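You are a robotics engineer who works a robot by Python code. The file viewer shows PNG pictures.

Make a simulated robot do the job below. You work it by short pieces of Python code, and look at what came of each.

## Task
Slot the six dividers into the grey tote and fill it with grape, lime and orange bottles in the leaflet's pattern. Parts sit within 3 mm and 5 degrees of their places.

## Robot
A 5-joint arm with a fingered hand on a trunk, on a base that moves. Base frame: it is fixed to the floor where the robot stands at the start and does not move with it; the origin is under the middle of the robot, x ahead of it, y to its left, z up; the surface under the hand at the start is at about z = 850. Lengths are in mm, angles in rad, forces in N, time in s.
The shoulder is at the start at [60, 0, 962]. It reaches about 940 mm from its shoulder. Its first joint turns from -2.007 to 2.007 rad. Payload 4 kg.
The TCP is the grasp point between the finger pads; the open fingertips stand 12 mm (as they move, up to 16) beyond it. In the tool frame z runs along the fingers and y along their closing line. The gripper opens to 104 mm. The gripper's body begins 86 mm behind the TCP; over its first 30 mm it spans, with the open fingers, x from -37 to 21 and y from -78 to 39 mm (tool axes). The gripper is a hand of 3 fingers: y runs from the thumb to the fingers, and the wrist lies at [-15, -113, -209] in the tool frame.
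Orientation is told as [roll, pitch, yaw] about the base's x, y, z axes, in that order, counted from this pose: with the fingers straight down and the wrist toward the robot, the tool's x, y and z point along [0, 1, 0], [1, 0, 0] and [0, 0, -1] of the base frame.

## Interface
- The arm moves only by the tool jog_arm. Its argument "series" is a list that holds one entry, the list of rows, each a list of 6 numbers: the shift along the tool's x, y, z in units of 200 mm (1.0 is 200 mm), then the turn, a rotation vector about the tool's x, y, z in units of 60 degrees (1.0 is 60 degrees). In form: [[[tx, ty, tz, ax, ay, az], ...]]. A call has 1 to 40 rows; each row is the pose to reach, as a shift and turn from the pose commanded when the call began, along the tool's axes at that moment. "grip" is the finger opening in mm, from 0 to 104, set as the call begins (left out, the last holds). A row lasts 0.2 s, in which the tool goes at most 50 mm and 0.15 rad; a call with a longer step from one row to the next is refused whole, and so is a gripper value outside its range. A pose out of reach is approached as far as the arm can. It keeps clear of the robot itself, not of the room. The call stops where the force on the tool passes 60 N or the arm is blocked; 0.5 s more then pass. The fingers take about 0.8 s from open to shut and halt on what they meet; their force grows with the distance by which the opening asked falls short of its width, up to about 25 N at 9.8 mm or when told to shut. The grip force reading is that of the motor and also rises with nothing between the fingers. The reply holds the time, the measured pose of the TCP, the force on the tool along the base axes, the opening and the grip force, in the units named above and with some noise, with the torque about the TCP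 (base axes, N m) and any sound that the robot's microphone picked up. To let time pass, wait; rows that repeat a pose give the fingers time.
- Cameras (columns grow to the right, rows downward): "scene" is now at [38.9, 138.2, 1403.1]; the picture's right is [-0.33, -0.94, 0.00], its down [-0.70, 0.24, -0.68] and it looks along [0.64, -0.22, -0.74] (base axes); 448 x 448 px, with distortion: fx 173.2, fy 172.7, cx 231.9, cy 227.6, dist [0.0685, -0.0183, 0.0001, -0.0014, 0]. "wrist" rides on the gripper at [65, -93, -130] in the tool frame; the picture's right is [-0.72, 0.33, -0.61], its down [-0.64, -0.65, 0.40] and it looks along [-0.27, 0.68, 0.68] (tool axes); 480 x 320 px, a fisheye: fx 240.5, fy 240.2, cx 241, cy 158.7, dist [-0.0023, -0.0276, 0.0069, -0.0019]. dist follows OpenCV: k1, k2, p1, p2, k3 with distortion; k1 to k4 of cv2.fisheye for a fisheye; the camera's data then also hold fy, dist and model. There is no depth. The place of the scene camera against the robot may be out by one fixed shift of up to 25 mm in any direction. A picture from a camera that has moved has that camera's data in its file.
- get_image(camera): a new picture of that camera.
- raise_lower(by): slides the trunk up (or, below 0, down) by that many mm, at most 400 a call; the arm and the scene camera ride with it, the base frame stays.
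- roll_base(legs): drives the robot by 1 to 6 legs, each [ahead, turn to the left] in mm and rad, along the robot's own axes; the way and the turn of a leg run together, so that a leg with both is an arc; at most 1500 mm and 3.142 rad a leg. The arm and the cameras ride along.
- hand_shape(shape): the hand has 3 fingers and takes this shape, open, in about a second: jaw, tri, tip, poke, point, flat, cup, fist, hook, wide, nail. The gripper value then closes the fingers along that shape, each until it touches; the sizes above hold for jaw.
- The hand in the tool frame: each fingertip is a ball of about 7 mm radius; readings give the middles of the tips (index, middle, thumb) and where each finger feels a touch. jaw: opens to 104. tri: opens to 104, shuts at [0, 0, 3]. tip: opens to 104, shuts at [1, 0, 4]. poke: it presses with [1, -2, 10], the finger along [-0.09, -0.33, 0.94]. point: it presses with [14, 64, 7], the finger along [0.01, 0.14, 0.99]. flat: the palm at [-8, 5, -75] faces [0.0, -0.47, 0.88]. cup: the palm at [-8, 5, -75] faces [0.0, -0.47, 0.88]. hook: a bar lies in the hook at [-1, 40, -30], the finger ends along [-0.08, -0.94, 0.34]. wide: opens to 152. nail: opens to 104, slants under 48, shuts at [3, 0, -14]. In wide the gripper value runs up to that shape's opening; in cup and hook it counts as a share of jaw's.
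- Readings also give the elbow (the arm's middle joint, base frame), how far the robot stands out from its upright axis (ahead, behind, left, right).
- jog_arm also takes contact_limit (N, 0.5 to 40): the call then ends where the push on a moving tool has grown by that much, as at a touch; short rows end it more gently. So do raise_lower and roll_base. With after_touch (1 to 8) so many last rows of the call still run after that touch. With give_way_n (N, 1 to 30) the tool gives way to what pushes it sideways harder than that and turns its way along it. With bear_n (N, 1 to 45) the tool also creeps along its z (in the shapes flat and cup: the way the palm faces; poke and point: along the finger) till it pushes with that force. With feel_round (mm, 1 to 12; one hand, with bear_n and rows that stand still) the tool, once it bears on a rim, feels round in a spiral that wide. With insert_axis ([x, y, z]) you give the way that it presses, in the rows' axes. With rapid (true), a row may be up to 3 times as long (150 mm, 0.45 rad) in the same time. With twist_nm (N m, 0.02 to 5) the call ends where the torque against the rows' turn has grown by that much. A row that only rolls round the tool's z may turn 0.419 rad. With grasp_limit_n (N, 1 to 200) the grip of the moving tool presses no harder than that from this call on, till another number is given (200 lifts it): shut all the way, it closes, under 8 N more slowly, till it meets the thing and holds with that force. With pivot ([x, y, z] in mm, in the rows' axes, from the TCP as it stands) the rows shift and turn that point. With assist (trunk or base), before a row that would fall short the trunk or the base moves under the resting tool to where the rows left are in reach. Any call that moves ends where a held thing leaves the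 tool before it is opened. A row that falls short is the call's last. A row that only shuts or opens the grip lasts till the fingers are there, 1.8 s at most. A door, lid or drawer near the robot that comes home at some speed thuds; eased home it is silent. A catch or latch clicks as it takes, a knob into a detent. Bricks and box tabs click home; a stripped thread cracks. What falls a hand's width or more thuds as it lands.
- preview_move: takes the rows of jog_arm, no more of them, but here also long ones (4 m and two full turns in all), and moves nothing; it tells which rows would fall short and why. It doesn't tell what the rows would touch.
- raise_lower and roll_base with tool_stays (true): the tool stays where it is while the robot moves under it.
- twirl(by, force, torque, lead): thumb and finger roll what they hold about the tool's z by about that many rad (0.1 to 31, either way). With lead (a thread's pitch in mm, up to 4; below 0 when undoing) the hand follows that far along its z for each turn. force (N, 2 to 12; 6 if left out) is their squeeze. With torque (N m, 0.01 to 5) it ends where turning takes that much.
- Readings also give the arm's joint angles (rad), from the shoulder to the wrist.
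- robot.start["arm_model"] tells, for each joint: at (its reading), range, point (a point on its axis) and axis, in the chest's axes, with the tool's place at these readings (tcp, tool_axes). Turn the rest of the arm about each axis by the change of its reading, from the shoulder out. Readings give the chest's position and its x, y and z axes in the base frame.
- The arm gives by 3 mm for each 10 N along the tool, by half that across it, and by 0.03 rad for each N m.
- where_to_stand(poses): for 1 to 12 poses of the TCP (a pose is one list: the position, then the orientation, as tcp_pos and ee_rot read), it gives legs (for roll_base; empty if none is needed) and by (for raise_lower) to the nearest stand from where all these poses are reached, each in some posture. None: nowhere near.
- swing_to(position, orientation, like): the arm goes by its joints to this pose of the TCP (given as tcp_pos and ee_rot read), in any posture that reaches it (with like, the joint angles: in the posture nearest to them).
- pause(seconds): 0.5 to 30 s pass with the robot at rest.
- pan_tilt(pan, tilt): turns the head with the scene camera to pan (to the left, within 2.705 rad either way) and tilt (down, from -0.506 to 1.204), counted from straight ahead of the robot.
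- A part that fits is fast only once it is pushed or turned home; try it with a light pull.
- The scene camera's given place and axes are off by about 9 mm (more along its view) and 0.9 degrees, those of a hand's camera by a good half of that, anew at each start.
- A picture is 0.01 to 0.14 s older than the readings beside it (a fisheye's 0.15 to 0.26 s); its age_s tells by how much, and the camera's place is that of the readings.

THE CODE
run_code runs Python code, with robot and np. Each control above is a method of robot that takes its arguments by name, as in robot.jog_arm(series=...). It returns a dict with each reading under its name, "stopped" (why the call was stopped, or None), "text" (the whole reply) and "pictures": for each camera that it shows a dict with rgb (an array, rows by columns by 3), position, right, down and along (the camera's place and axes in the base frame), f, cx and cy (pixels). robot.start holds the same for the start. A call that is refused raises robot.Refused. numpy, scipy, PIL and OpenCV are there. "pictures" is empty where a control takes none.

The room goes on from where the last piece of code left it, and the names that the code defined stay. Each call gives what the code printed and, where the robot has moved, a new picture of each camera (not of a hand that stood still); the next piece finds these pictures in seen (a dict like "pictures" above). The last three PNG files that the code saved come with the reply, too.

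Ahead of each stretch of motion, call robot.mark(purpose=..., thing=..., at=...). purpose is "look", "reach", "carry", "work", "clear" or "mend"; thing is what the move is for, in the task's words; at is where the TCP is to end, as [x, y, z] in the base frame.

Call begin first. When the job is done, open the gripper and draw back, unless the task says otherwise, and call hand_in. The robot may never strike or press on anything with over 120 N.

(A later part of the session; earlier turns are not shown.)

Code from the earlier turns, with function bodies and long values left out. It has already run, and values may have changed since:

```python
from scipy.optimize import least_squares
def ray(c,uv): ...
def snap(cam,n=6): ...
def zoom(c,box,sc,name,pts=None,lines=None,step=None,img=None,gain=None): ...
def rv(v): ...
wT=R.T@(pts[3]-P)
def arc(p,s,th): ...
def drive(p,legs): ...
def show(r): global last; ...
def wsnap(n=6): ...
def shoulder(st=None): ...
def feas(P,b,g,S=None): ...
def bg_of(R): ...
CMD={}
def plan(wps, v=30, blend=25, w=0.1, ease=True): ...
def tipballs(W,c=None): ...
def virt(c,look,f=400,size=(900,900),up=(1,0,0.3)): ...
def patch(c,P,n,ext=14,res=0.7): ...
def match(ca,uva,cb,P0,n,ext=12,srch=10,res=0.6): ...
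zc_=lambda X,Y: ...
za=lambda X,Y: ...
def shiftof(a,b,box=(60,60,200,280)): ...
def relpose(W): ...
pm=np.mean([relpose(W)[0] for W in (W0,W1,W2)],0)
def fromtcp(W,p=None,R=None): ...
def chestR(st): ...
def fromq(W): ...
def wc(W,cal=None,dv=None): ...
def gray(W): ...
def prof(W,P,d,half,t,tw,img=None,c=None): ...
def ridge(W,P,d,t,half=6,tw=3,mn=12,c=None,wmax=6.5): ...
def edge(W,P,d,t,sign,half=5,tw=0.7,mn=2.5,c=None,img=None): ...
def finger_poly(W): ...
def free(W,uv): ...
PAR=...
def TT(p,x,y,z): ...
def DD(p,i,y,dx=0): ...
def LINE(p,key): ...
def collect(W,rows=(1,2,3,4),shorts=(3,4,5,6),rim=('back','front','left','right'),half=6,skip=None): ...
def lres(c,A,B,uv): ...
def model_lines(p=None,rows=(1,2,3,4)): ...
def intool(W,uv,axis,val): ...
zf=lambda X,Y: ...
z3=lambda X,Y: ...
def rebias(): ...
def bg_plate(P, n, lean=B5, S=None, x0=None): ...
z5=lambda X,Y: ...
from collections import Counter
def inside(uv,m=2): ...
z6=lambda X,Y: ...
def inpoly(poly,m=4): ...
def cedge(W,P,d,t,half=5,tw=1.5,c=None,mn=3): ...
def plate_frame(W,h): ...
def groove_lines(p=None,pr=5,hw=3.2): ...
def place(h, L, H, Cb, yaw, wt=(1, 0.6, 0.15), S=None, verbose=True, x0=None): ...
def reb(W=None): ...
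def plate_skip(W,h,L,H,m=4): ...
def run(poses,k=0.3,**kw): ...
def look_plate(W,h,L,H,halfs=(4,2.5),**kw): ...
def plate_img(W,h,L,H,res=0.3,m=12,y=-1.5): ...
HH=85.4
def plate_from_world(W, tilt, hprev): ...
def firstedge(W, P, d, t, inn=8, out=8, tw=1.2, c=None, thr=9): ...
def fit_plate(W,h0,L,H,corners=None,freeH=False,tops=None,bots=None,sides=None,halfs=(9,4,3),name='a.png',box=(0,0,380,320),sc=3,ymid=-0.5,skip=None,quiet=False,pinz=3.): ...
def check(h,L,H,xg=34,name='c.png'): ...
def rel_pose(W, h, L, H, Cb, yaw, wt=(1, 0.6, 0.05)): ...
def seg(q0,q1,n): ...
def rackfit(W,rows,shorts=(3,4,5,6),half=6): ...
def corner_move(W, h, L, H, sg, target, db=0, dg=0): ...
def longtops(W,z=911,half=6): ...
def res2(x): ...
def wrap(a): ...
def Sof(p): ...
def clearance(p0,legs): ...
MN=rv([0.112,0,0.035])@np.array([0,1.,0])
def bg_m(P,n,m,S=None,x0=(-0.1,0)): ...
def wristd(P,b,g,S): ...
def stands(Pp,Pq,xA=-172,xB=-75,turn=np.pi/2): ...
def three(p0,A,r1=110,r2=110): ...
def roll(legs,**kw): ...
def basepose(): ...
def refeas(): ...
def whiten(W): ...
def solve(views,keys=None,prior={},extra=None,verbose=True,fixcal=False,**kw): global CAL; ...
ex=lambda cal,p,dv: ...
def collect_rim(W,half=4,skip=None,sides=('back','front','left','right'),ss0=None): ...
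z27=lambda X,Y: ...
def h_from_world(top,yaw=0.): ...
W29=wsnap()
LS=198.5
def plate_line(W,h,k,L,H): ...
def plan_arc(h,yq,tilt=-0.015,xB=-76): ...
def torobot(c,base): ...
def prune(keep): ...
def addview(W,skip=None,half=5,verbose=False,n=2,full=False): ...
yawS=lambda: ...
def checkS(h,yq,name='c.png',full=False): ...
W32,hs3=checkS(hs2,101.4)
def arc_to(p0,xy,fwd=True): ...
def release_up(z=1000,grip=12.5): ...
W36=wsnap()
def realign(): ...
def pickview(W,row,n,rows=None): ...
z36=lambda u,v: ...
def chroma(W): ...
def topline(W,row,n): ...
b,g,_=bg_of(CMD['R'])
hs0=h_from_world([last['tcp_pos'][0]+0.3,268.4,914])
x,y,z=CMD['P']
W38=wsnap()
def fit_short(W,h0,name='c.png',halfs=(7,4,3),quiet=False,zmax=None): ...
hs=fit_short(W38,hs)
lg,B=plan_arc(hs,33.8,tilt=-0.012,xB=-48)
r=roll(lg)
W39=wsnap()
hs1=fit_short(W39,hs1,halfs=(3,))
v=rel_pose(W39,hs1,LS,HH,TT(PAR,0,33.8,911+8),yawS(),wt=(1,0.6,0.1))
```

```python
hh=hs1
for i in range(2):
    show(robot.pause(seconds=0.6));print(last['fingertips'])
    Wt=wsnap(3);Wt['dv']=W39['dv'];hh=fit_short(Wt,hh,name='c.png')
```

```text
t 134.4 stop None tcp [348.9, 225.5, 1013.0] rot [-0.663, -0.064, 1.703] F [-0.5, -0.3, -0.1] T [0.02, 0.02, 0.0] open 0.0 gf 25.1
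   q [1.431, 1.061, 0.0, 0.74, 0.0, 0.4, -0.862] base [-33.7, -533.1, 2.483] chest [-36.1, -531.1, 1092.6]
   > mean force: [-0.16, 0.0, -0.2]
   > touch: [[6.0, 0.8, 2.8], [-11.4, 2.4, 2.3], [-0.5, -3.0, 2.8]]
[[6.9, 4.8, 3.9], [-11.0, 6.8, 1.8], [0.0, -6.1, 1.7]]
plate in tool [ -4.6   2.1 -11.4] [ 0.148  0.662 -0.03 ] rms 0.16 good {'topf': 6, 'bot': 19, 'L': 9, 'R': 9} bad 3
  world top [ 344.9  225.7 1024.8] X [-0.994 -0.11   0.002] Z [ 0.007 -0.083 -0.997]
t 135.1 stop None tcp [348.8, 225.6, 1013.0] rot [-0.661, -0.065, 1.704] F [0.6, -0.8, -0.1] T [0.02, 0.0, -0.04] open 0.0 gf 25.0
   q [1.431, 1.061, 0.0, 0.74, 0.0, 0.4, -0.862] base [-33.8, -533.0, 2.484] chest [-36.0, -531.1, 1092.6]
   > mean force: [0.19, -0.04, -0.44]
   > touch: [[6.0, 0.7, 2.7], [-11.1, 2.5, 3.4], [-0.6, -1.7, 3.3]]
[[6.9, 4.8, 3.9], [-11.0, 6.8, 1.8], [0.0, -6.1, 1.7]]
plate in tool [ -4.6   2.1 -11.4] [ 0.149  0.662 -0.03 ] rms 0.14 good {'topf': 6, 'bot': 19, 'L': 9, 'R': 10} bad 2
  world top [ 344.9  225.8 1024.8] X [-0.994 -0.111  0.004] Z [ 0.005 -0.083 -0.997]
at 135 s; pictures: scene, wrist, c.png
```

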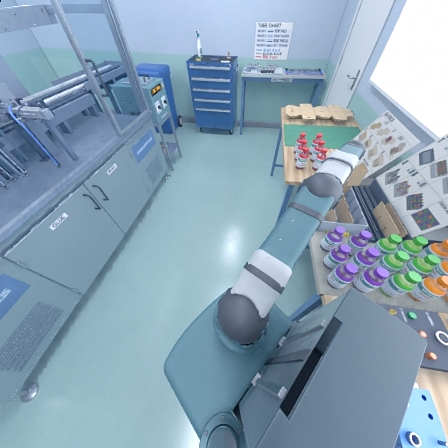

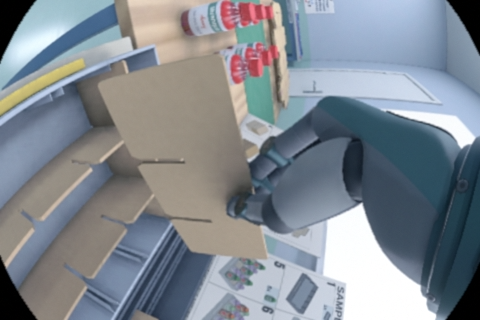

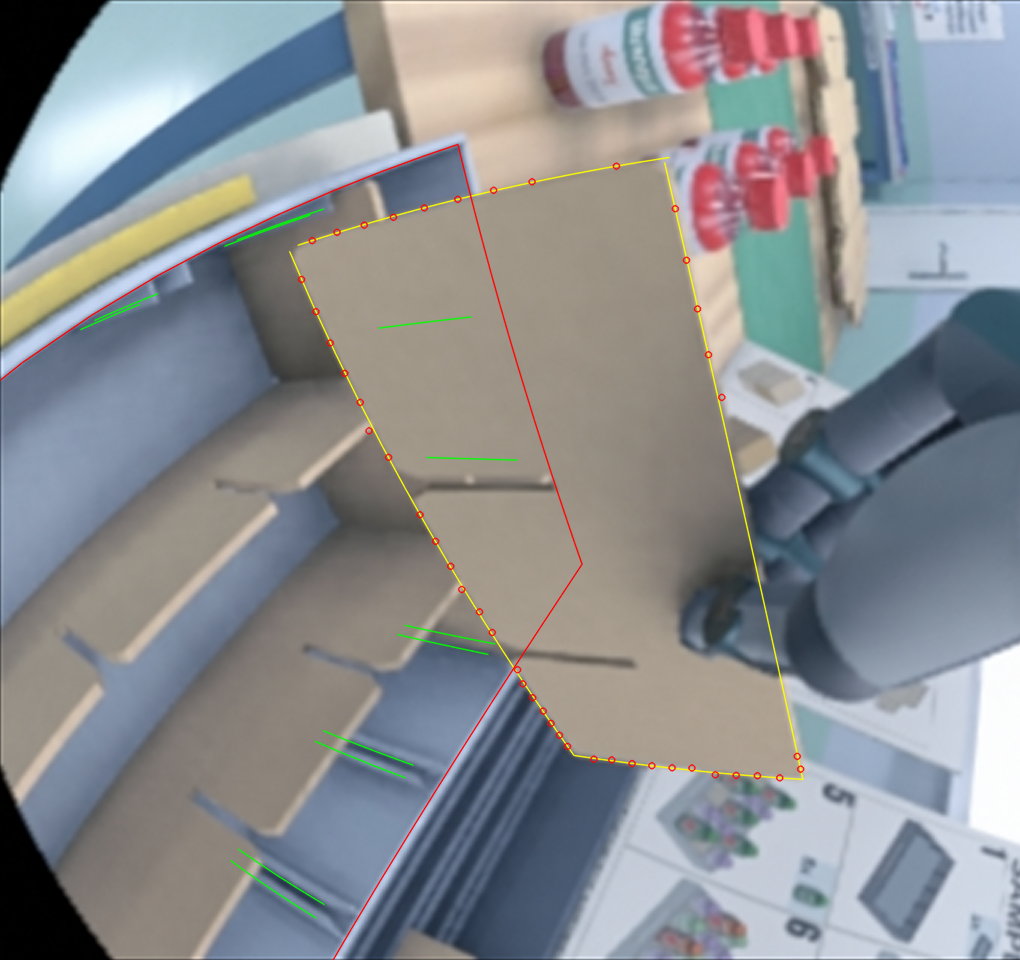

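```python
hs1=hh;W40=Wt
def plan_trim(h,yq,tilt=-0.012):
    p0=basepose();b,g,_=bg_of(CMD['R']);Cb=TT(PAR,0,yq,PAR['tz']+20)
    def f(u,det=False):
        B=arc(p0,u[0],0);S=Sof(B);v=place(h,LS,HH,Cb,yawS(),wt=(1,1,0.001),S=S,verbose=False,x0=np.r_[Cb+[0,0,75],b,g])
        Q=feas(v[:3],v[3],v[4],S)[0]@rv(h[3:])
        if det:return B,v,wristd(v[:3],v[3],v[4],S)
        return [(Q[2,0]-tilt)*800]
    u=least_squares(f,[20.],diff_step=1e-3).x;B,v,wd=f(u,True)
    print('trim',u.round(1),'B',B.round(2),'tcp',v.round(3),'wrist,az',np.round(wd,3));return [[float(u[0]),0.]],B
lg,B=plan_trim(hs1,33.8,tilt=-0.005)
r=roll(lg);print('wanted',B)
W41=wsnap()
hs1=fit_short(W41,hs1,name=None,quiet=True);addview(W41,plate_skip(W41,hs1,LS,HH),half=6);hs1=fit_short(W41,hs1,halfs=(3,))
v=rel_pose(W41,hs1,LS,HH,TT(PAR,0,33.8,911+8),yawS(),wt=(1,0.6,0.1));print(wristd(v[:3],v[3],v[4],shoulder()))
```

```text
trim [59.9] B [ -83.39 -494.41    2.48] tcp [342.778 195.999 989.352  -0.366  -0.81 ] wrist,az [628.448   0.963]
t 136.5 stop None tcp [300.3, 262.0, 1013.2] rot [-0.661, -0.065, 1.704] F [-0.5, 0.2, -1.1] T [0.03, 0.0, 0.01] open 0.0 gf 24.9
   q [1.431, 1.061, 0.0, 0.74, 0.0, 0.4, -0.862] base [-79.5, -493.4, 2.483] chest [-82.8, -494.8, 1090.4]
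   > touch: [[6.0, 1.0, 3.5], [-11.1, 2.2, 2.1], [0.0, -2.2, 3.1]]
   base [ -82.8   -494.8      2.484] cmd-meas [ 0.001 -0.001  0.001]
wanted [ -83.39  -494.408    2.483]
rim {'back': 4, 'front': 5} med 0.1 bad 0 dv [-1.85  0.85  0.57] [ 0.001 -0.     0.001]
plate in tool [ -4.5   2.1 -11.6] [ 0.148  0.66  -0.03 ] rms 0.1 good {'topf': 7, 'bot': 17, 'L': 10, 'R': 10} bad 3
  world top [ 294.8  263.6 1025.8] X [-0.993 -0.115 -0.   ] Z [ 0.01  -0.081 -0.997]
cmd [345.5 195.8 990.8] [-0.366 -0.811] from [ 301.3  262.6 1012.2] [-0.295 -0.861] yaw err 0.0001 lean -0.0002 tilt -0.0078
(np.float64(630.1326904965746), np.float64(0.9607064650955855))
at 137 s; pictures: scene, wrist, c.png
```

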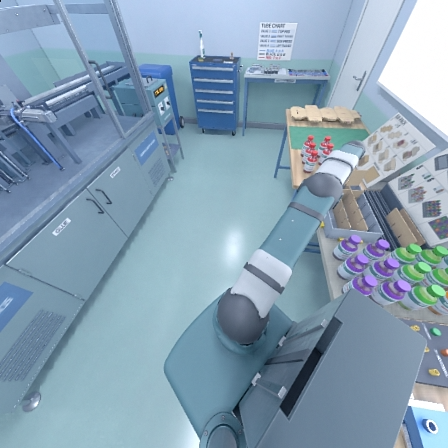

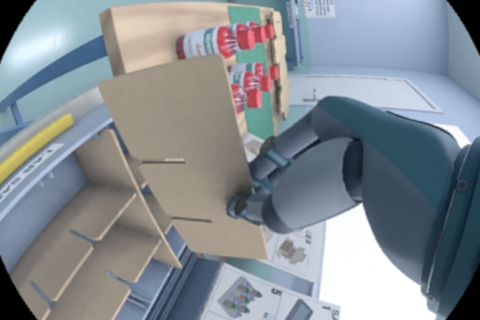

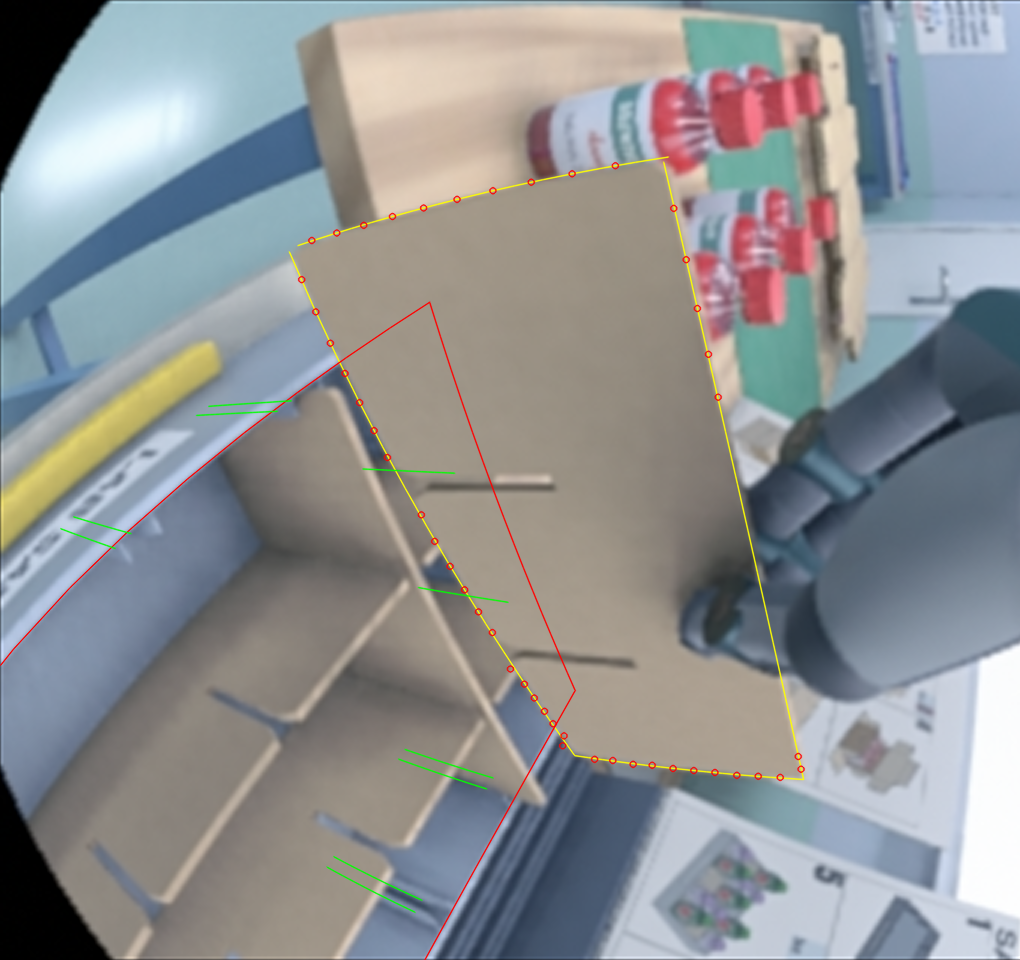

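```python
r=run(plan([[*v[:2],v[2]+12,v[3],v[4],18],[*v,8]],blend=10),k=0)
def checkS(h,yq,name='c.png',halfs=(6,3)):
    W=wsnap()
    h=fit_short(W,h,name=None,quiet=True,halfs=halfs)
    addview(W,plate_skip(W,h,LS,HH),half=4)
    h=fit_short(W,h,halfs=(3,),name=name)
    O,R=plate_frame(W,h);Rz=rv([0,0,-PAR['tyaw']]);T0=TT(PAR,0,yq,PAR['tz'])
    W['near']=Rz@(O+R@[LS/2,0,HH]-T0)+[PAR['TW']/2,0,0];W['far']=(Rz@(O+R@[-LS/2,0,HH]-T0)-[PAR['TW']/2,0,0])*[-1,1,1]
    print('  near corner (gap, dy, dz)',W['near'].round(1),'far corner',W['far'].round(1))
    return W,h
W42,hs2=checkS(hs1,33.8)
```

```text
t 138.6 stop None tcp [345.6, 194.7, 993.2] rot [-0.667, -0.146, 1.584] F [0.1, -0.2, -0.6] T [-0.03, -0.01, 0.0] open 0.0 gf 24.8
   q [1.524, 0.911, 0.0, 1.112, 0.0, 0.108, -0.81] base [-79.5, -493.4, 2.483] chest [-82.8, -494.8, 1090.4]
   > touch: [[6.5, 1.1, 2.9], [-10.6, 1.9, 2.8], [-0.4, -0.5, 3.1]]
   > joints allow a turn about the tool's z of: [0.0, 0.0]
   err [ 0.1 -1.1  2.4] [-0.002  0.004 -0.002]
rim {'back': 4, 'front': 9, 'left': 2} med 0.12 bad 0 dv [-1.13 -0.4  -0.66] [-0.003  0.     0.001]
plate in tool [ -4.6   1.5 -11.8] [ 0.139  0.662 -0.028] rms 0.08 good {'topf': 7, 'bot': 17, 'L': 10, 'R': 10} bad 1
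  world top [ 340.8  194.  1004.8] X [-1.     0.005 -0.003] Z [ 0.003  0.005 -1.   ]
  near corner (gap, dy, dz) [ 1.6 -1.6 23.2] far corner [-1.  -1.9 23.7]
at 139 s; pictures: scene, wrist, c.png
```

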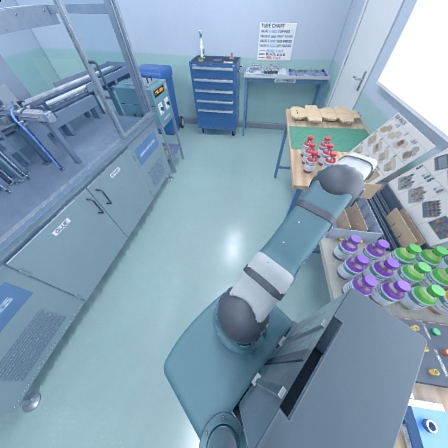

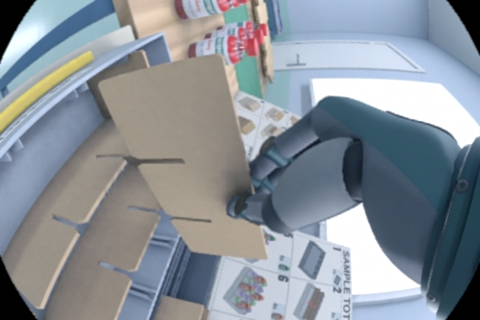

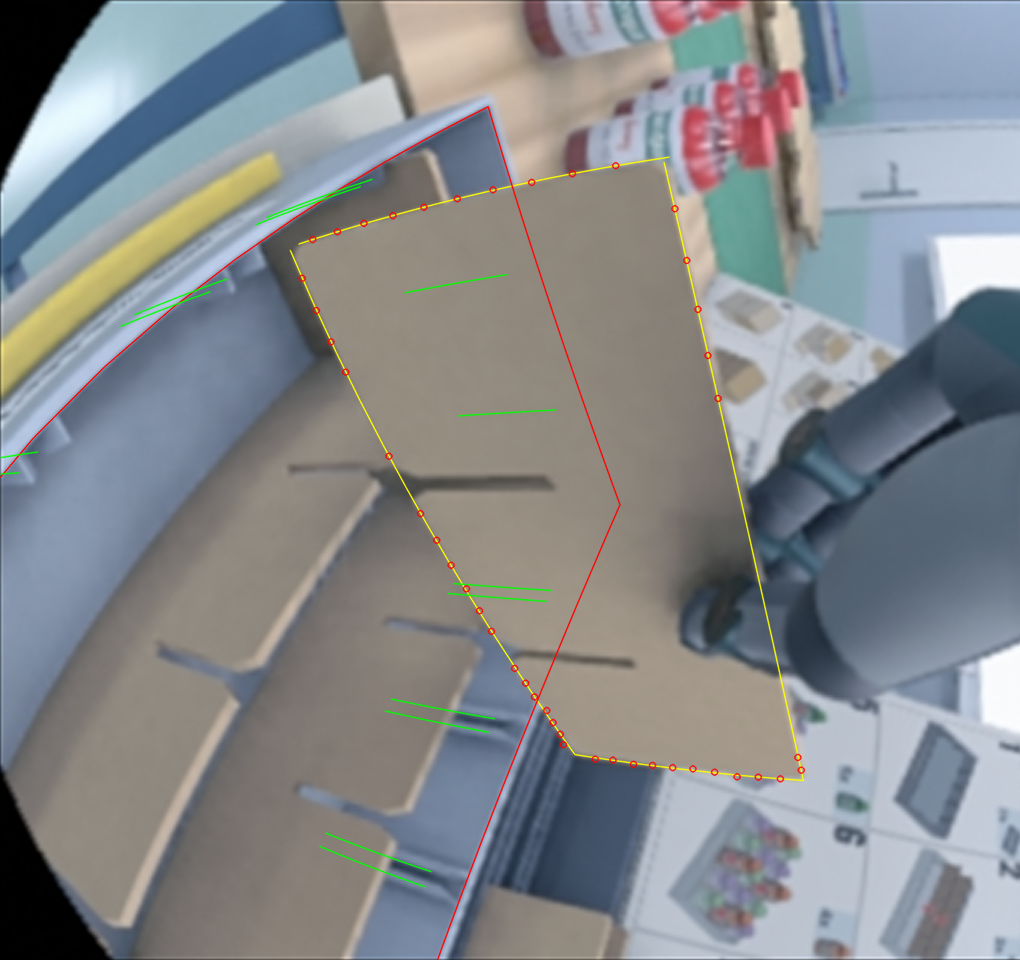

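```python
def step_in(W,dz,v=5,lim=3.5,gain=1.0):
    b,g,_=bg_of(CMD['R']);x,y,z=CMD['P'];dx=-(W['near'][0]-W['far'][0])/2*gain;dy=(0.7-(W['near'][1]+W['far'][1])/2)*gain
    zz=z+dz-min(W['near'][2],W['far'][2]);print('step',round(dx,1),round(dy,1),round(zz-z,1))
    return run(plan([[x+dx,y+dy,z+max(-4,(zz-z)*0.15),b,g],[x+dx,y+dy,zz,b,g]],v=v,blend=2,ease=False),contact_limit=lim,k=0)
r=step_in(W42,2.5)
W43,hs3=checkS(hs2,33.8)
```

```text
step -1.3 2.5 -20.7
t 140.2 stop None tcp [344.8, 197.3, 970.5] rot [-0.667, -0.147, 1.586] F [0.3, -0.3, 0.6] T [-0.01, 0.01, -0.03] open 0.0 gf 25.4
   q [1.52, 0.946, 0.0, 1.112, 0.0, 0.075, -0.808] base [-79.5, -493.4, 2.483] chest [-82.8, -494.8, 1090.4]
   > touch: [[5.7, 0.9, 2.9], [-9.8, 1.3, 1.9], [1.0, -1.7, 2.7]]
   > joints allow a turn about the tool's z of: [0.0, 0.0]
   err [ 0.6 -1.   0.3] [-0.001  0.004 -0.003]
rim {'back': 3, 'front': 9, 'left': 2} med 0.09 bad 0 dv [-1.41  0.   -0.3 ] [-0.002 -0.001  0.001]
plate in tool [ -3.7   1.2 -12. ] [ 0.137  0.671 -0.044] rms 0.19 good {'topf': 5, 'bot': 15, 'L': 9, 'R': 10} bad 6
  world top [338.9 196.7 982. ] X [-1.    -0.013  0.005] Z [-0.005  0.004 -1.   ]
  near corner (gap, dy, dz) [-0.9 -0.9  1.2] far corner [1.6 2.5 0.2]
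at 140 s; pictures: scene, wrist, c.png
```

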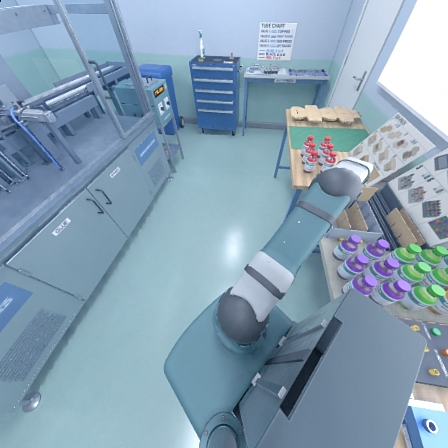

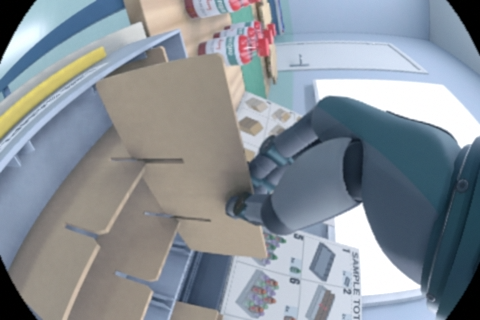

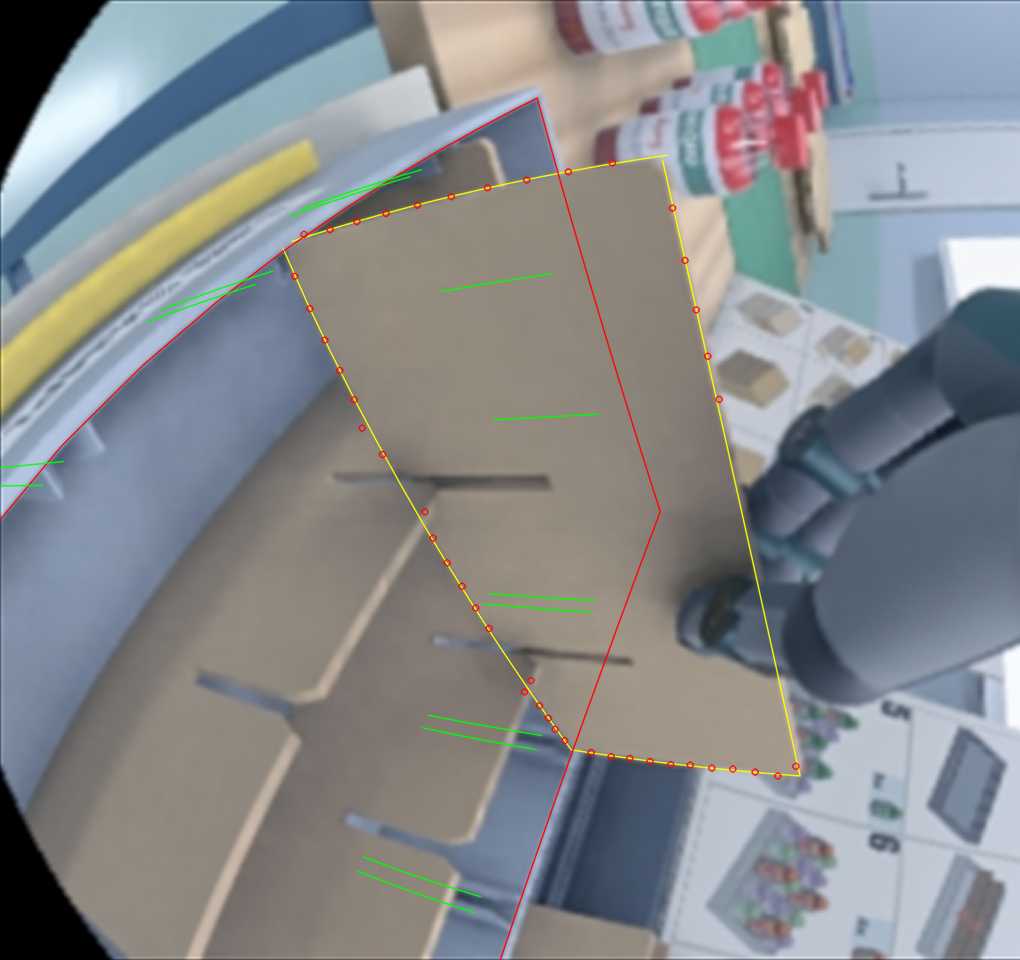

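```python
r=step_in(W43,-12,v=3.5,lim=4)
W44,hs4=checkS(hs3,33.8)
```

```text
step 1.3 -0.1 -12.2
t 141.5 stop None tcp [344.7, 196.3, 960.2] rot [-0.668, -0.147, 1.586] F [-0.5, -0.5, -0.5] T [-0.03, 0.04, 0.0] open 0.0 gf 25.2
   q [1.522, 0.963, 0.0, 1.112, 0.0, 0.058, -0.81] base [-79.5, -493.4, 2.483] chest [-82.8, -494.9, 1090.4]
   > touch: [[6.0, 0.8, 3.5], [-10.9, 1.7, 2.9], [0.0, -1.9, 2.9]]
   > joints allow a turn about the tool's z of: [0.0, 0.0]
   err [-0.7 -1.9  2.2] [-0.001  0.003 -0.002]
rim {'back': 3, 'front': 9, 'left': 2} med 0.02 bad 0 dv [-0.36 -0.33 -0.73] [-0.002  0.001  0.   ]
plate in tool [ -4.5   1.4 -11.8] [ 0.128  0.671 -0.024] rms 0.18 good {'topf': 6, 'bot': 11, 'L': 8, 'R': 10} bad 6
  world top [340.6 195.5 971.6] X [-1.     0.003  0.006] Z [-0.006  0.019 -1.   ]
  near corner (gap, dy, dz) [ 0.7  0.8 -9.1] far corner [ -0.1   0.9 -10.3]
at 142 s; pictures: scene, wrist, c.png
```

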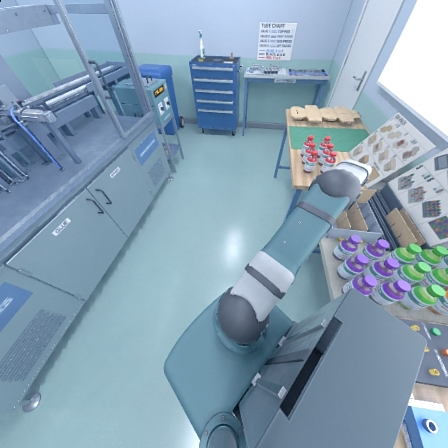

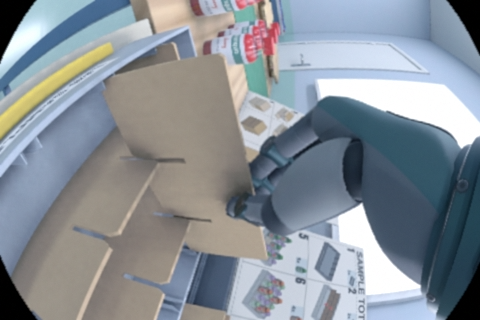

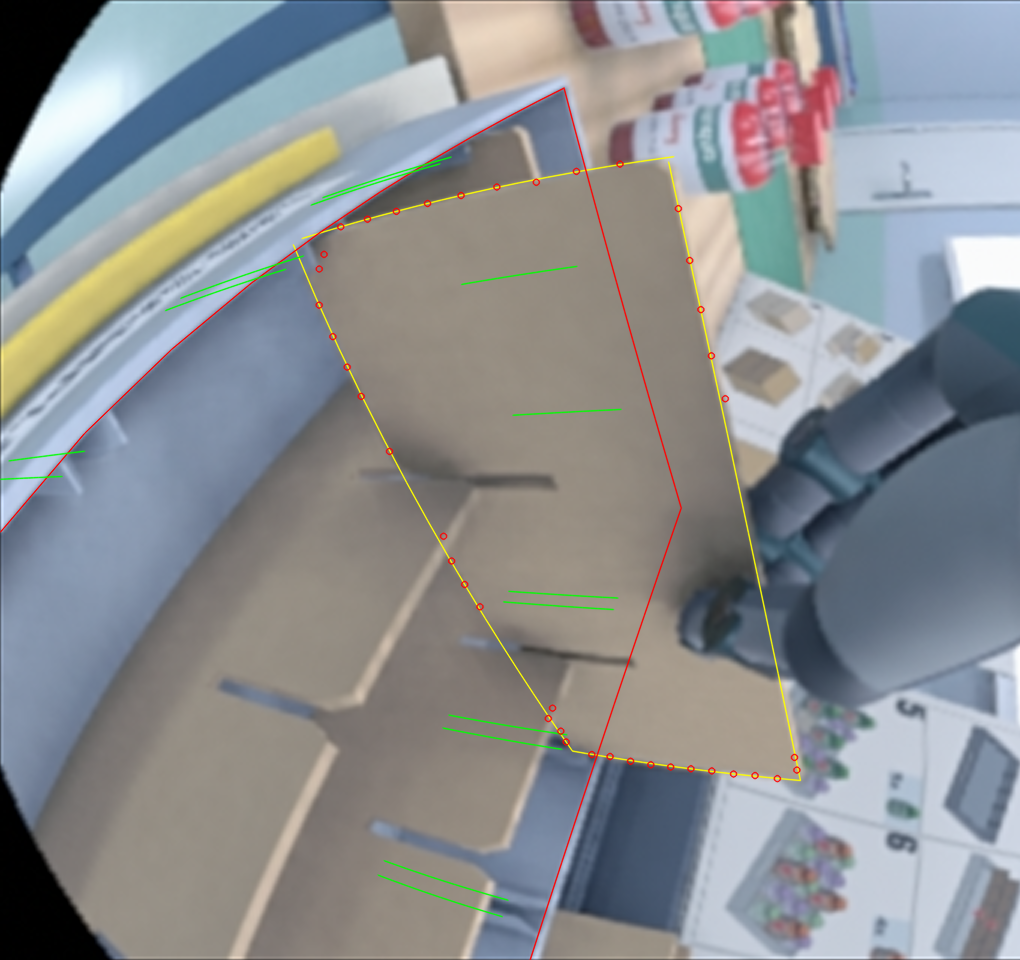

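```python
import inspect
robot.mark(purpose="carry", thing="second short divider", at=[float(CMD['P'][0]),float(CMD['P'][1]),899.0])
b,g,_=bg_of(CMD['R']);x,y,z=CMD['P']
r=run(plan([[x,y,z-20,b,g,5],[x,y,z-54,b,g,5],[x,y,z-66,b,g,2.5]],blend=2,ease=False),contact_limit=5,k=0)
print(last['text'] if isinstance(last,dict) and 'text' in last else r)
```

```text
t 145.3 stop stopped in row 16: the force on the tool changed by as much as was asked; the commanded pose now lies on the row's line, as far along as the tool got tcp [344.3, 196.9, 899.7] rot [-0.671, -0.146, 1.588] F [-0.4, -0.6, 2.2] T [-0.04, -0.01, 0.1] open 0.0 gf 24.7
   q [1.52, 1.061, 0.0, 1.11, 0.0, -0.04, -0.812] base [-79.5, -493.4, 2.483] chest [-82.9, -494.9, 1090.3]
   > touch: [[6.3, 0.2, 3.4], [-13.8, 2.1, 1.3], [0.4, -2.2, 3.2]]
   > joints allow a turn about the tool's z of: [0.0, 0.0]
   > stopped in row 16: the force on the tool changed by as much as was asked; the commanded pose now lies on the row's line, as far along as the tool got
   err [-1.1 -1.3  0. ] [-0.002 -0.    -0.   ]
time: 145.3
tcp_pos: [344.3, 196.9, 899.7]
ee_rot: [-0.671, -0.146, 1.588]
force: [-0.4, -0.6, 2.2]
wrist_torque: [-0.04, -0.01, 0.1]
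opening: 0.0
gripper_force: 24.7
shape: jaw
fingertips: [[6.1, 4.1, 2.8], [-12.9, 5.8, 3.3], [-0.5, -6.7, 2.0]]
touch: [[6.3, 0.2, 3.4], [-13.8, 2.1, 1.3], [0.4, -2.2, 3.2]]
joint angles: [1.52, 1.061, 0.0, 1.11, 0.0, -0.04, -0.812]
elbow: [50.4, -199.2, 1224.4]
joints allow a turn about the tool's z of: [0.0, 0.0]
trunk travel left (down, up): [-605.0, 385.0]
robot x, y, heading: [-79.5, -493.4, 2.483]
stands out: [286.0, 286.0, 326.0, 843.0]
chest position: [-82.9, -494.9, 1090.3]
chest axes: [[-0.7909, 0.6119, 0.0], [-0.6119, -0.7909, 0.0], [0.0, -0.0001, 1.0]]
head pan, tilt: [-0.75, 0.901]
stopped in row 16: the force on the tool changed by as much as was asked; the commanded pose now lies on the row's line, as far along as the tool got
at 145 s; pictures: scene, wrist
```

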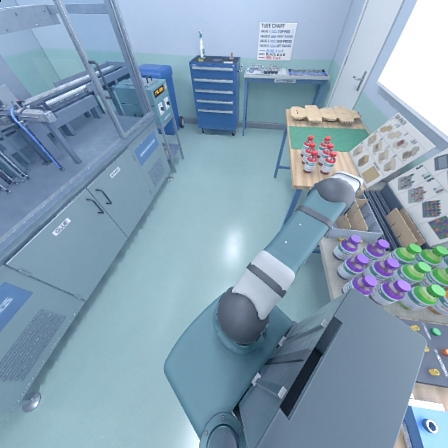

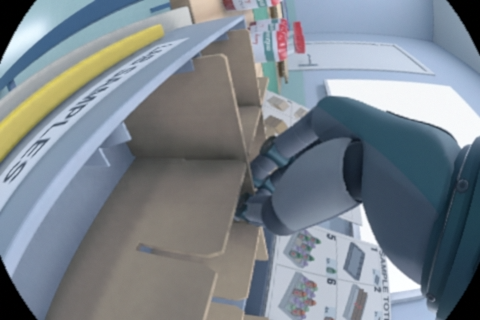

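```python
zoom(seen['wrist'],(100,0,340,320),3,'z.png')
```

```text
at 145 s; pictures: z.png
```

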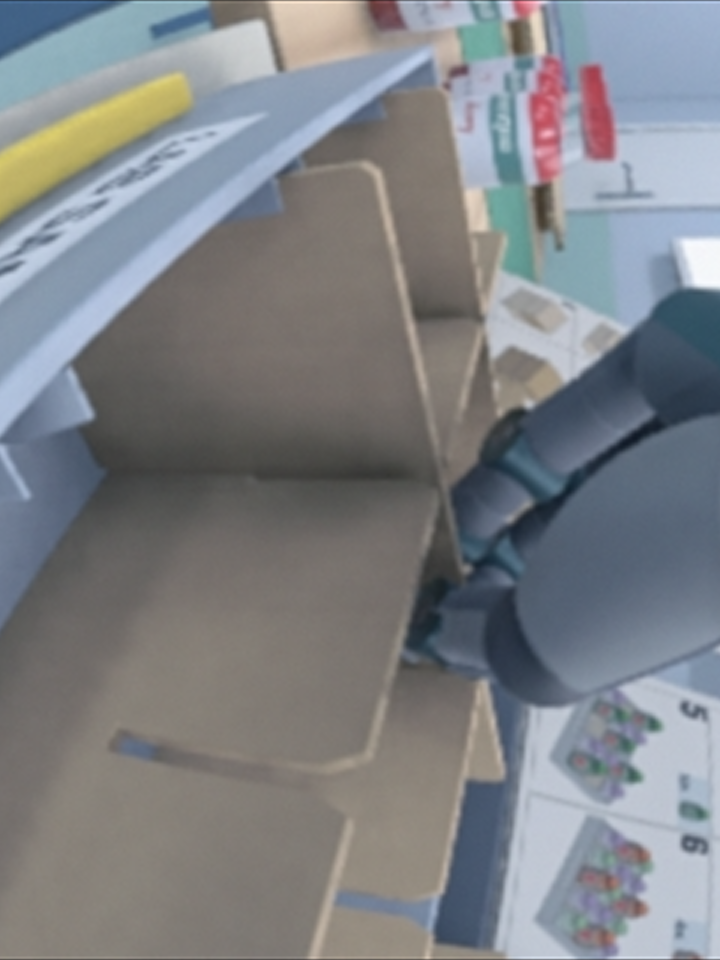

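```python
robot.mark(purpose="clear", thing="second short divider", at=[float(CMD['P'][0]),float(CMD['P'][1]),1005.0])
r=release_up(z=1005)
for xA in (-172,-150,-120):
  for xB in (-75,-50):
    A,B,s,b,g,dA,dB,azA,azB=stands(np.array([544.5,54,899.]),TT(PAR,4,-33.8,899.),xA=xA,xB=xB)
    lg=arc_to(basepose(),A[:2])
    print(xA,xB,A.round(2),B.round(2),round(s),round(b,3),round(g,3),round(dA),round(dB),'arc',np.round(lg,3),drive(basepose(),lg).round(2),clearance(basepose(),lg))
W=wsnap();addview(W)
zoom(wc(W),(0,0,340,320),3,'z.png',lines=[(TT(PAR,-99,o,911.4),TT(PAR,99,o,911.4),(255,255,0)) for o in(101.4,33.8)]+[(TT(PAR,o,-166,911.4),TT(PAR,o,166,911.4),(255,255,0)) for o in(-33.8,33.8)]);
```

```text
t 148.3 stop None tcp [343.6, 198.0, 1005.5] rot [-0.671, -0.146, 1.588] F [0.1, -0.4, 0.1] T [0.02, 0.0, -0.02] open 14.2 gf 0.0
   q [1.52, 0.904, 0.0, 1.091, 0.0, 0.136, -0.81] base [-79.5, -493.4, 2.483] chest [-82.8, -494.8, 1090.4]
   > joints allow a turn about the tool's z of: [0.0, 0.0]
   err [-1.8 -0.2  0.5] [-0.002 -0.    -0.   ]
-172 -75 [-172.    472.45    0.88] [ -75.   -587.84    2.45] -1183 -0.316 -0.9 649 649 arc [[1089.531   -1.641]] [-172.    472.45    0.84] (35, 277)
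-172 -50 [-172.    447.45    0.9 ] [ -50.   -587.84    2.47] -1158 -0.295 -0.858 640 640 arc [[1060.875   -1.636]] [-172.    447.45    0.85] (32, 277)
-150 -75 [-150.    472.45    0.86] [ -75.   -565.84    2.43] -1156 -0.33 -0.924 627 627 arc [[1094.716   -1.686]] [-150.    472.45    0.8 ] (13, 255)
-150 -50 [-150.    447.45    0.88] [ -50.   -565.84    2.45] -1131 -0.307 -0.881 619 619 arc [[1065.982   -1.682]] [-150.    447.45    0.8 ] (10, 255)
-120 -75 [-120.    472.45    0.83] [ -75.   -535.84    2.4 ] -1121 -0.35 -0.96 598 598 arc [[1103.121   -1.748]] [-120.    472.45    0.74] (-17, 225)
-120 -50 [-120.    447.45    0.86] [ -50.   -535.84    2.43] -1095 -0.325 -0.915 589 589 arc [[1074.315   -1.746]] [-120.    447.45    0.74] (-20, 225)
rim {'back': 9, 'front': 9, 'left': 11} med 0.11 bad 0 dv [ 0.78 -1.22 -3.28] [-0.002  0.007 -0.004]
at 148 s; pictures: scene, wrist, z.png
```

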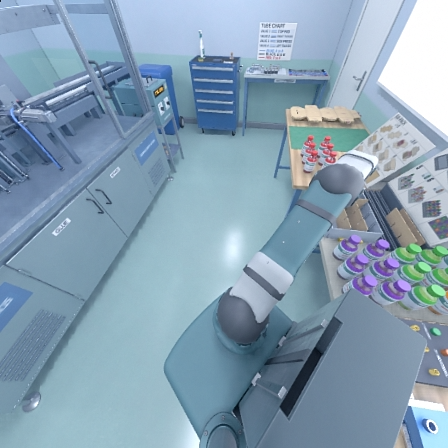

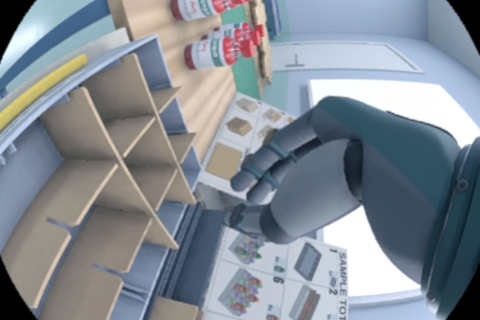

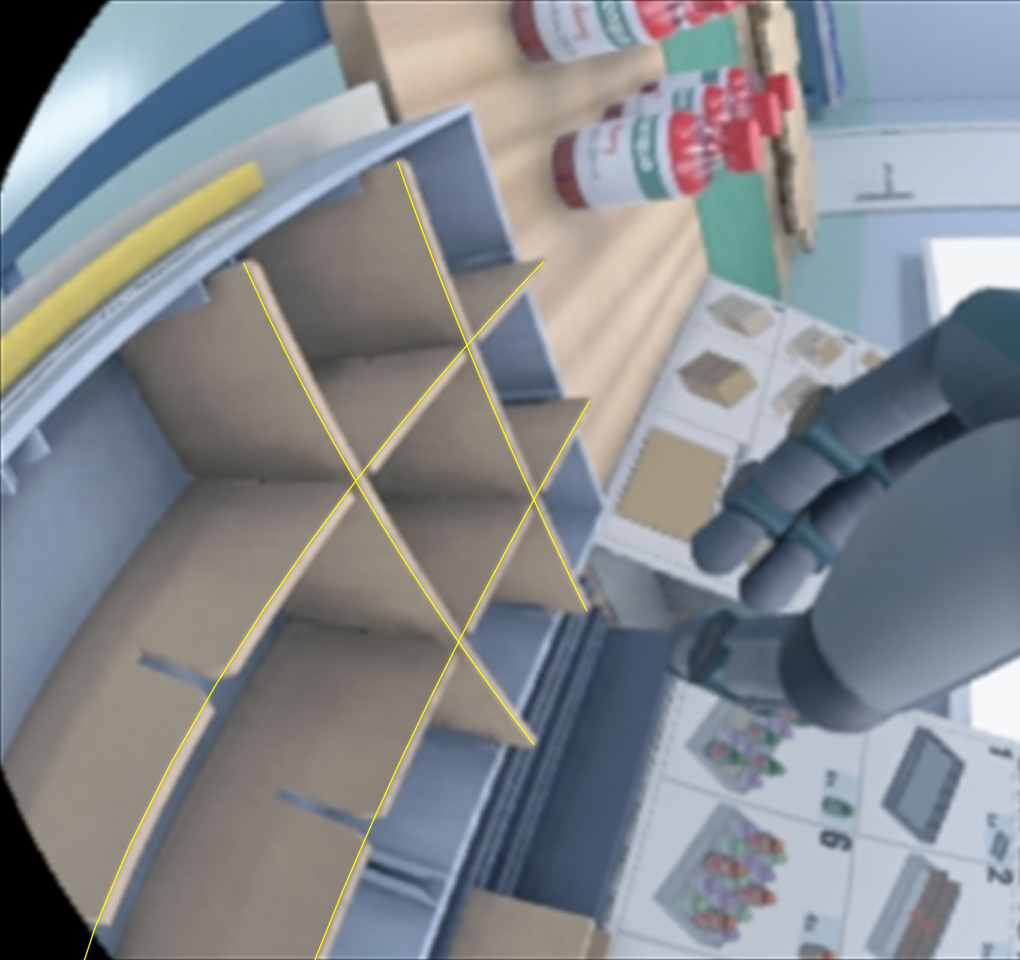

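```python
lg=arc_to(basepose(),[-172,462]);print(lg,clearance(basepose(),lg))
robot.mark(purpose="reach", thing="third short divider", at=[542.0,54.0,938.0])
r=roll(lg)
P=np.array([542.5,54,938.]);b,g=bg_m([544.5,54,899],[1,-0.003,0],MN,None,(-0.3,-0.9));print(b,g,wristd(np.array([544.5,54,899]),b,g,shoulder()),wristd(P,b,g,shoulder()))
```

```text
[[1077.5504922668529, -1.6388333923385154]] (33, 277)
t 153.7 stop None tcp [493.2, -5.6, 1005.4] rot [-0.669, -0.147, -0.038] F [-0.4, -0.6, -0.5] T [-0.01, -0.01, -0.01] open 14.1 gf 0.1
   q [1.522, 0.904, 0.0, 1.091, 0.0, 0.136, -0.812] base [-171.9, 457.2, 0.859] chest [-175.0, 458.5, 1092.2]
   > cut short: leg 1
   base [-175.     458.5      0.857] cmd-meas [-0.002  0.     0.   ]
-0.2998394368522229 -0.8680724541219761 (np.float64(645.2135799967024), np.float64(-0.5632024074937034)) (np.float64(643.0602512343671), np.float64(-0.5645147236062024))
at 154 s; pictures: scene, wrist
```

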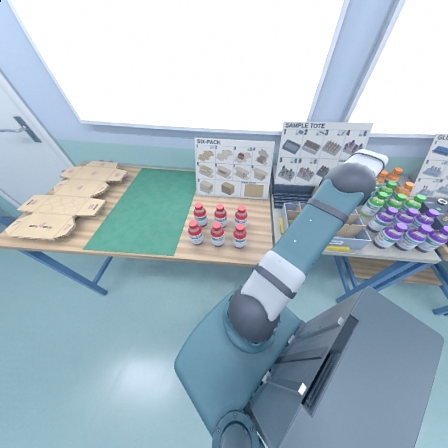

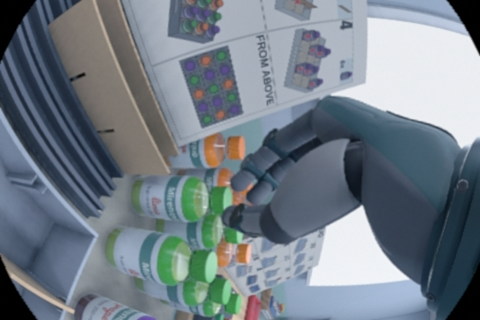

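```python
WB1=wsnap();SB1=snap('scene')
for Pz in ([544.5,54,899],[575,54,899],[544.5,40,899]):
    b,g=bg_m(Pz,[1,-0.003,0],MN,None,(-0.3,-0.9));R,az=feas(Pz,b,g)
    print(Pz,round(b,3),round(g,3),'cam',(Pz+R@pm).round(1),'wrist',(Pz+R@wT).round(1))
    for q in ([21,-78,-86],[21,39,-86],[-37,-78,-86],[21,-78,-116],[24,-68,-129]):print('    ',q,(Pz+R@np.array(q)).round(0))
print(R.round(3))
zoom(SB1,(280,120,448,288),6,'z.png');zoom(WB1,(120,0,300,150),6,'y.png');
```

```text
[544.5, 54, 899] -0.3 -0.868 cam [435.5 175.  954.4] wrist [ 409.3  159.7 1064.6]
     [21, -78, -86] [457. 116. 948.]
     [21, 39, -86] [573. 127. 956.]
     [-37, -78, -86] [459.  70. 984.]
     [21, -78, -116] [454. 134. 972.]
     [24, -68, -129] [462. 145. 981.]
[575, 54, 899] -0.285 -0.837 cam [466.  173.3 957.9] wrist [ 439.8  154.9 1067.6]
     [21, -78, -86] [487. 114. 950.]
     [21, 39, -86] [604. 125. 958.]
     [-37, -78, -86] [489.  68. 984.]
     [21, -78, -116] [484. 132. 974.]
     [24, -68, -129] [492. 143. 983.]
[544.5, 40, 899] -0.312 -0.891 cam [435.5 162.2 951.7] wrist [ 409.3  149.4 1062.3]
     [21, -78, -86] [457. 103. 947.]
     [21, 39, -86] [573. 114. 954.]
     [-37, -78, -86] [459.  58. 984.]
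     [21, -78, -116] [454. 122. 970.]
     [24, -68, -129] [462. 133. 979.]
[[-0.033  0.993  0.11 ]
 [ 0.771  0.095 -0.63 ]
 [-0.636  0.064 -0.769]]
at 154 s; pictures: z.png, y.png
```

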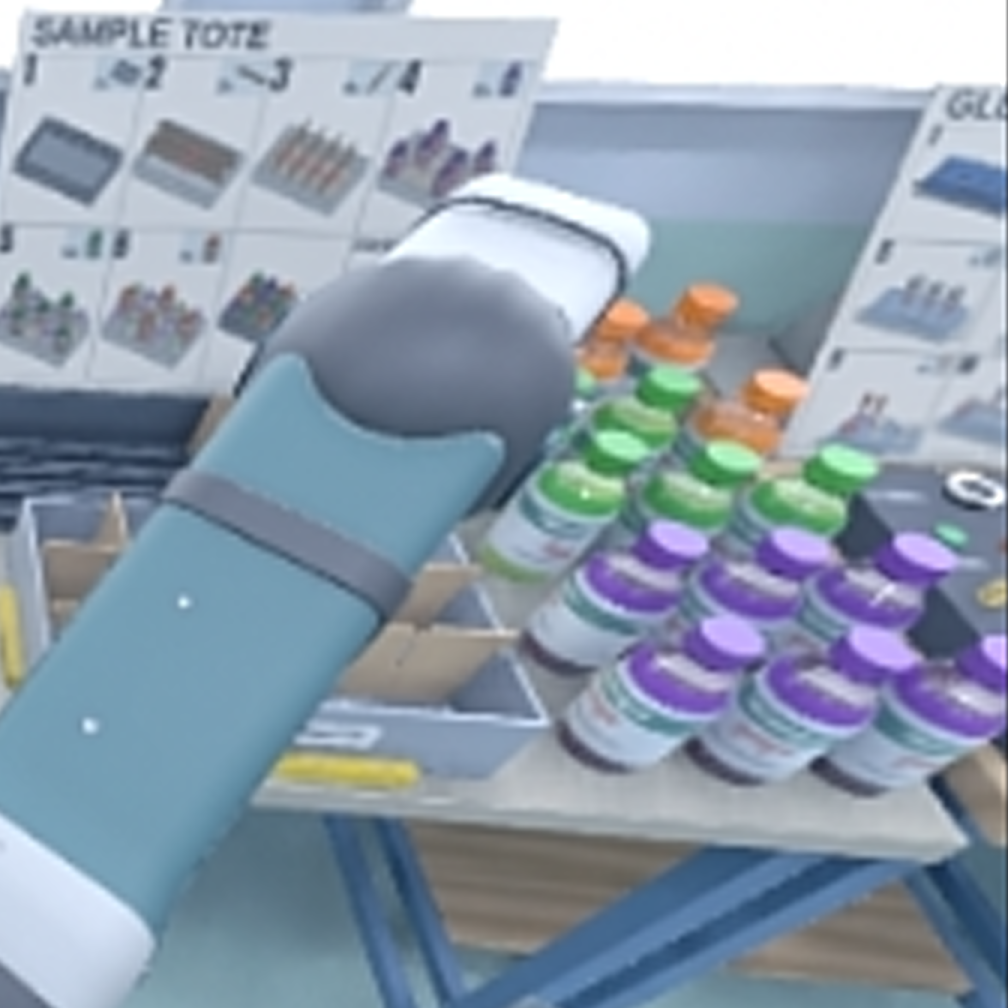

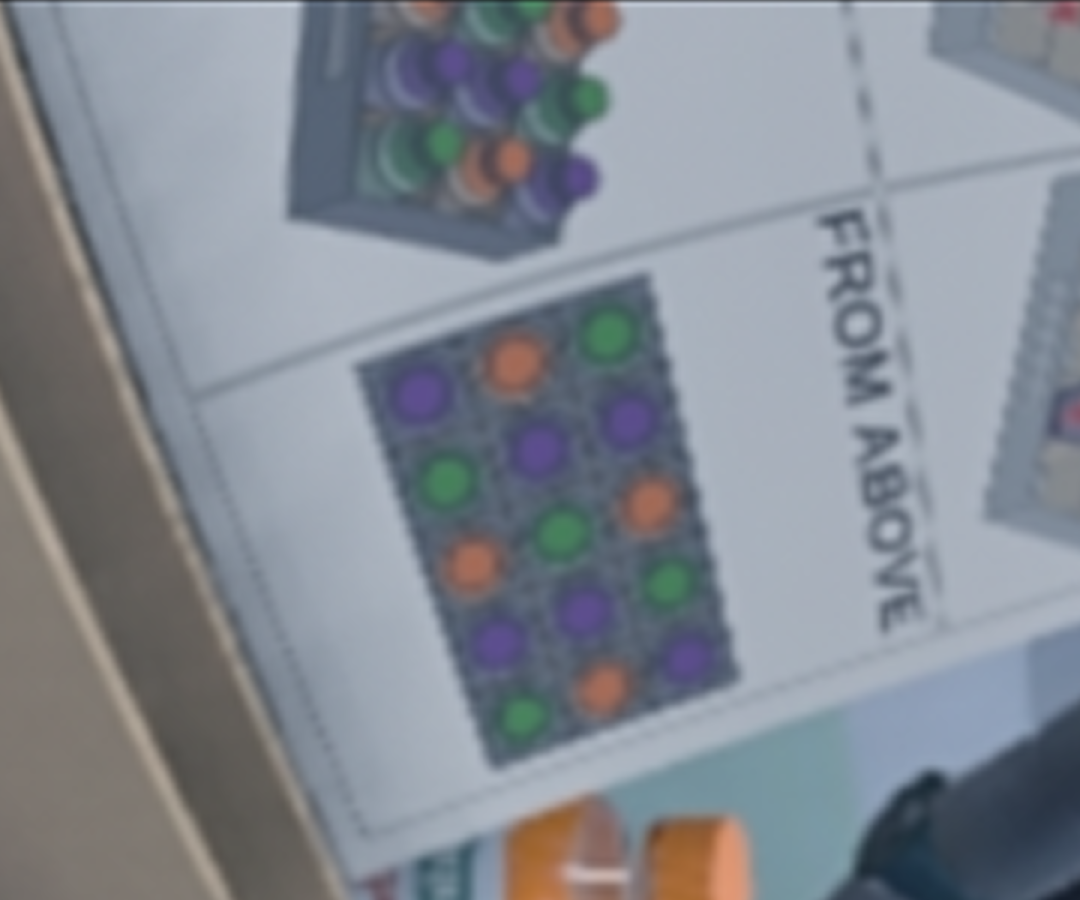

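```python
b,g=bg_m([544.5,54,899],[1,-0.003,0],MN,None,(-0.3,-0.9))
r=run(plan([[535,50,975,b,g,25],[542.5,54,938,b,g,15]],blend=20),grip=12.5,k=0.5)
W=wsnap();Q,pts=topline(W,3,5);Q4,pts4=topline(W,4,6)
ob=rackfit(W,(3,4),shorts=(5,6))
zoom(wc(W),(0,0,340,320),3,'z.png',pts=pts+pts4,lines=model_lines(rows=(3,4)));
```

```text
t 155.6 stop None tcp [540.4, 53.4, 938.8] rot [-0.671, -0.07, 0.091] F [0.3, -0.8, -0.4] T [0.02, -0.01, 0.0] open 14.1 gf 0.0
   q [1.424, 1.028, 0.0, 1.025, 0.0, 0.141, -0.867] base [-172.0, 457.1, 0.859] chest [-175.4, 458.2, 1092.2]
   > joints allow a turn about the tool's z of: [0.0, 0.0]
   err [-2.1 -0.6  0.8] [-0.002 -0.004 -0.002]
top [[546.5, -31.3], [545.1, -13.3], [546.5, 26.7], [546.3, 46.7], [546.0, 66.7], [546.0, 86.7], [546.1, 106.7], [545.8, 126.7], [545.8, 144.7]]
top [[576.8, 47.1], [577.0, 67.1], [576.8, 87.1], [577.0, 107.1], [577.0, 127.1], [576.8, 145.1]]
row 3 [(-28, np.float64(545.2)), (40, np.float64(545.4)), (74, np.float64(545.6)), (107, np.float64(545.5)), (142, np.float64(545.5))]
row 4 [(107, np.float64(576.6)), (142, np.float64(576.5))]
('end', 5, 1) [545.4 157.4]; ('end', 5, -1) [545.5 -43.5]; ('end', 6, 1) [576.4 158.8];
at 156 s; pictures: scene, wrist, z.png
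```

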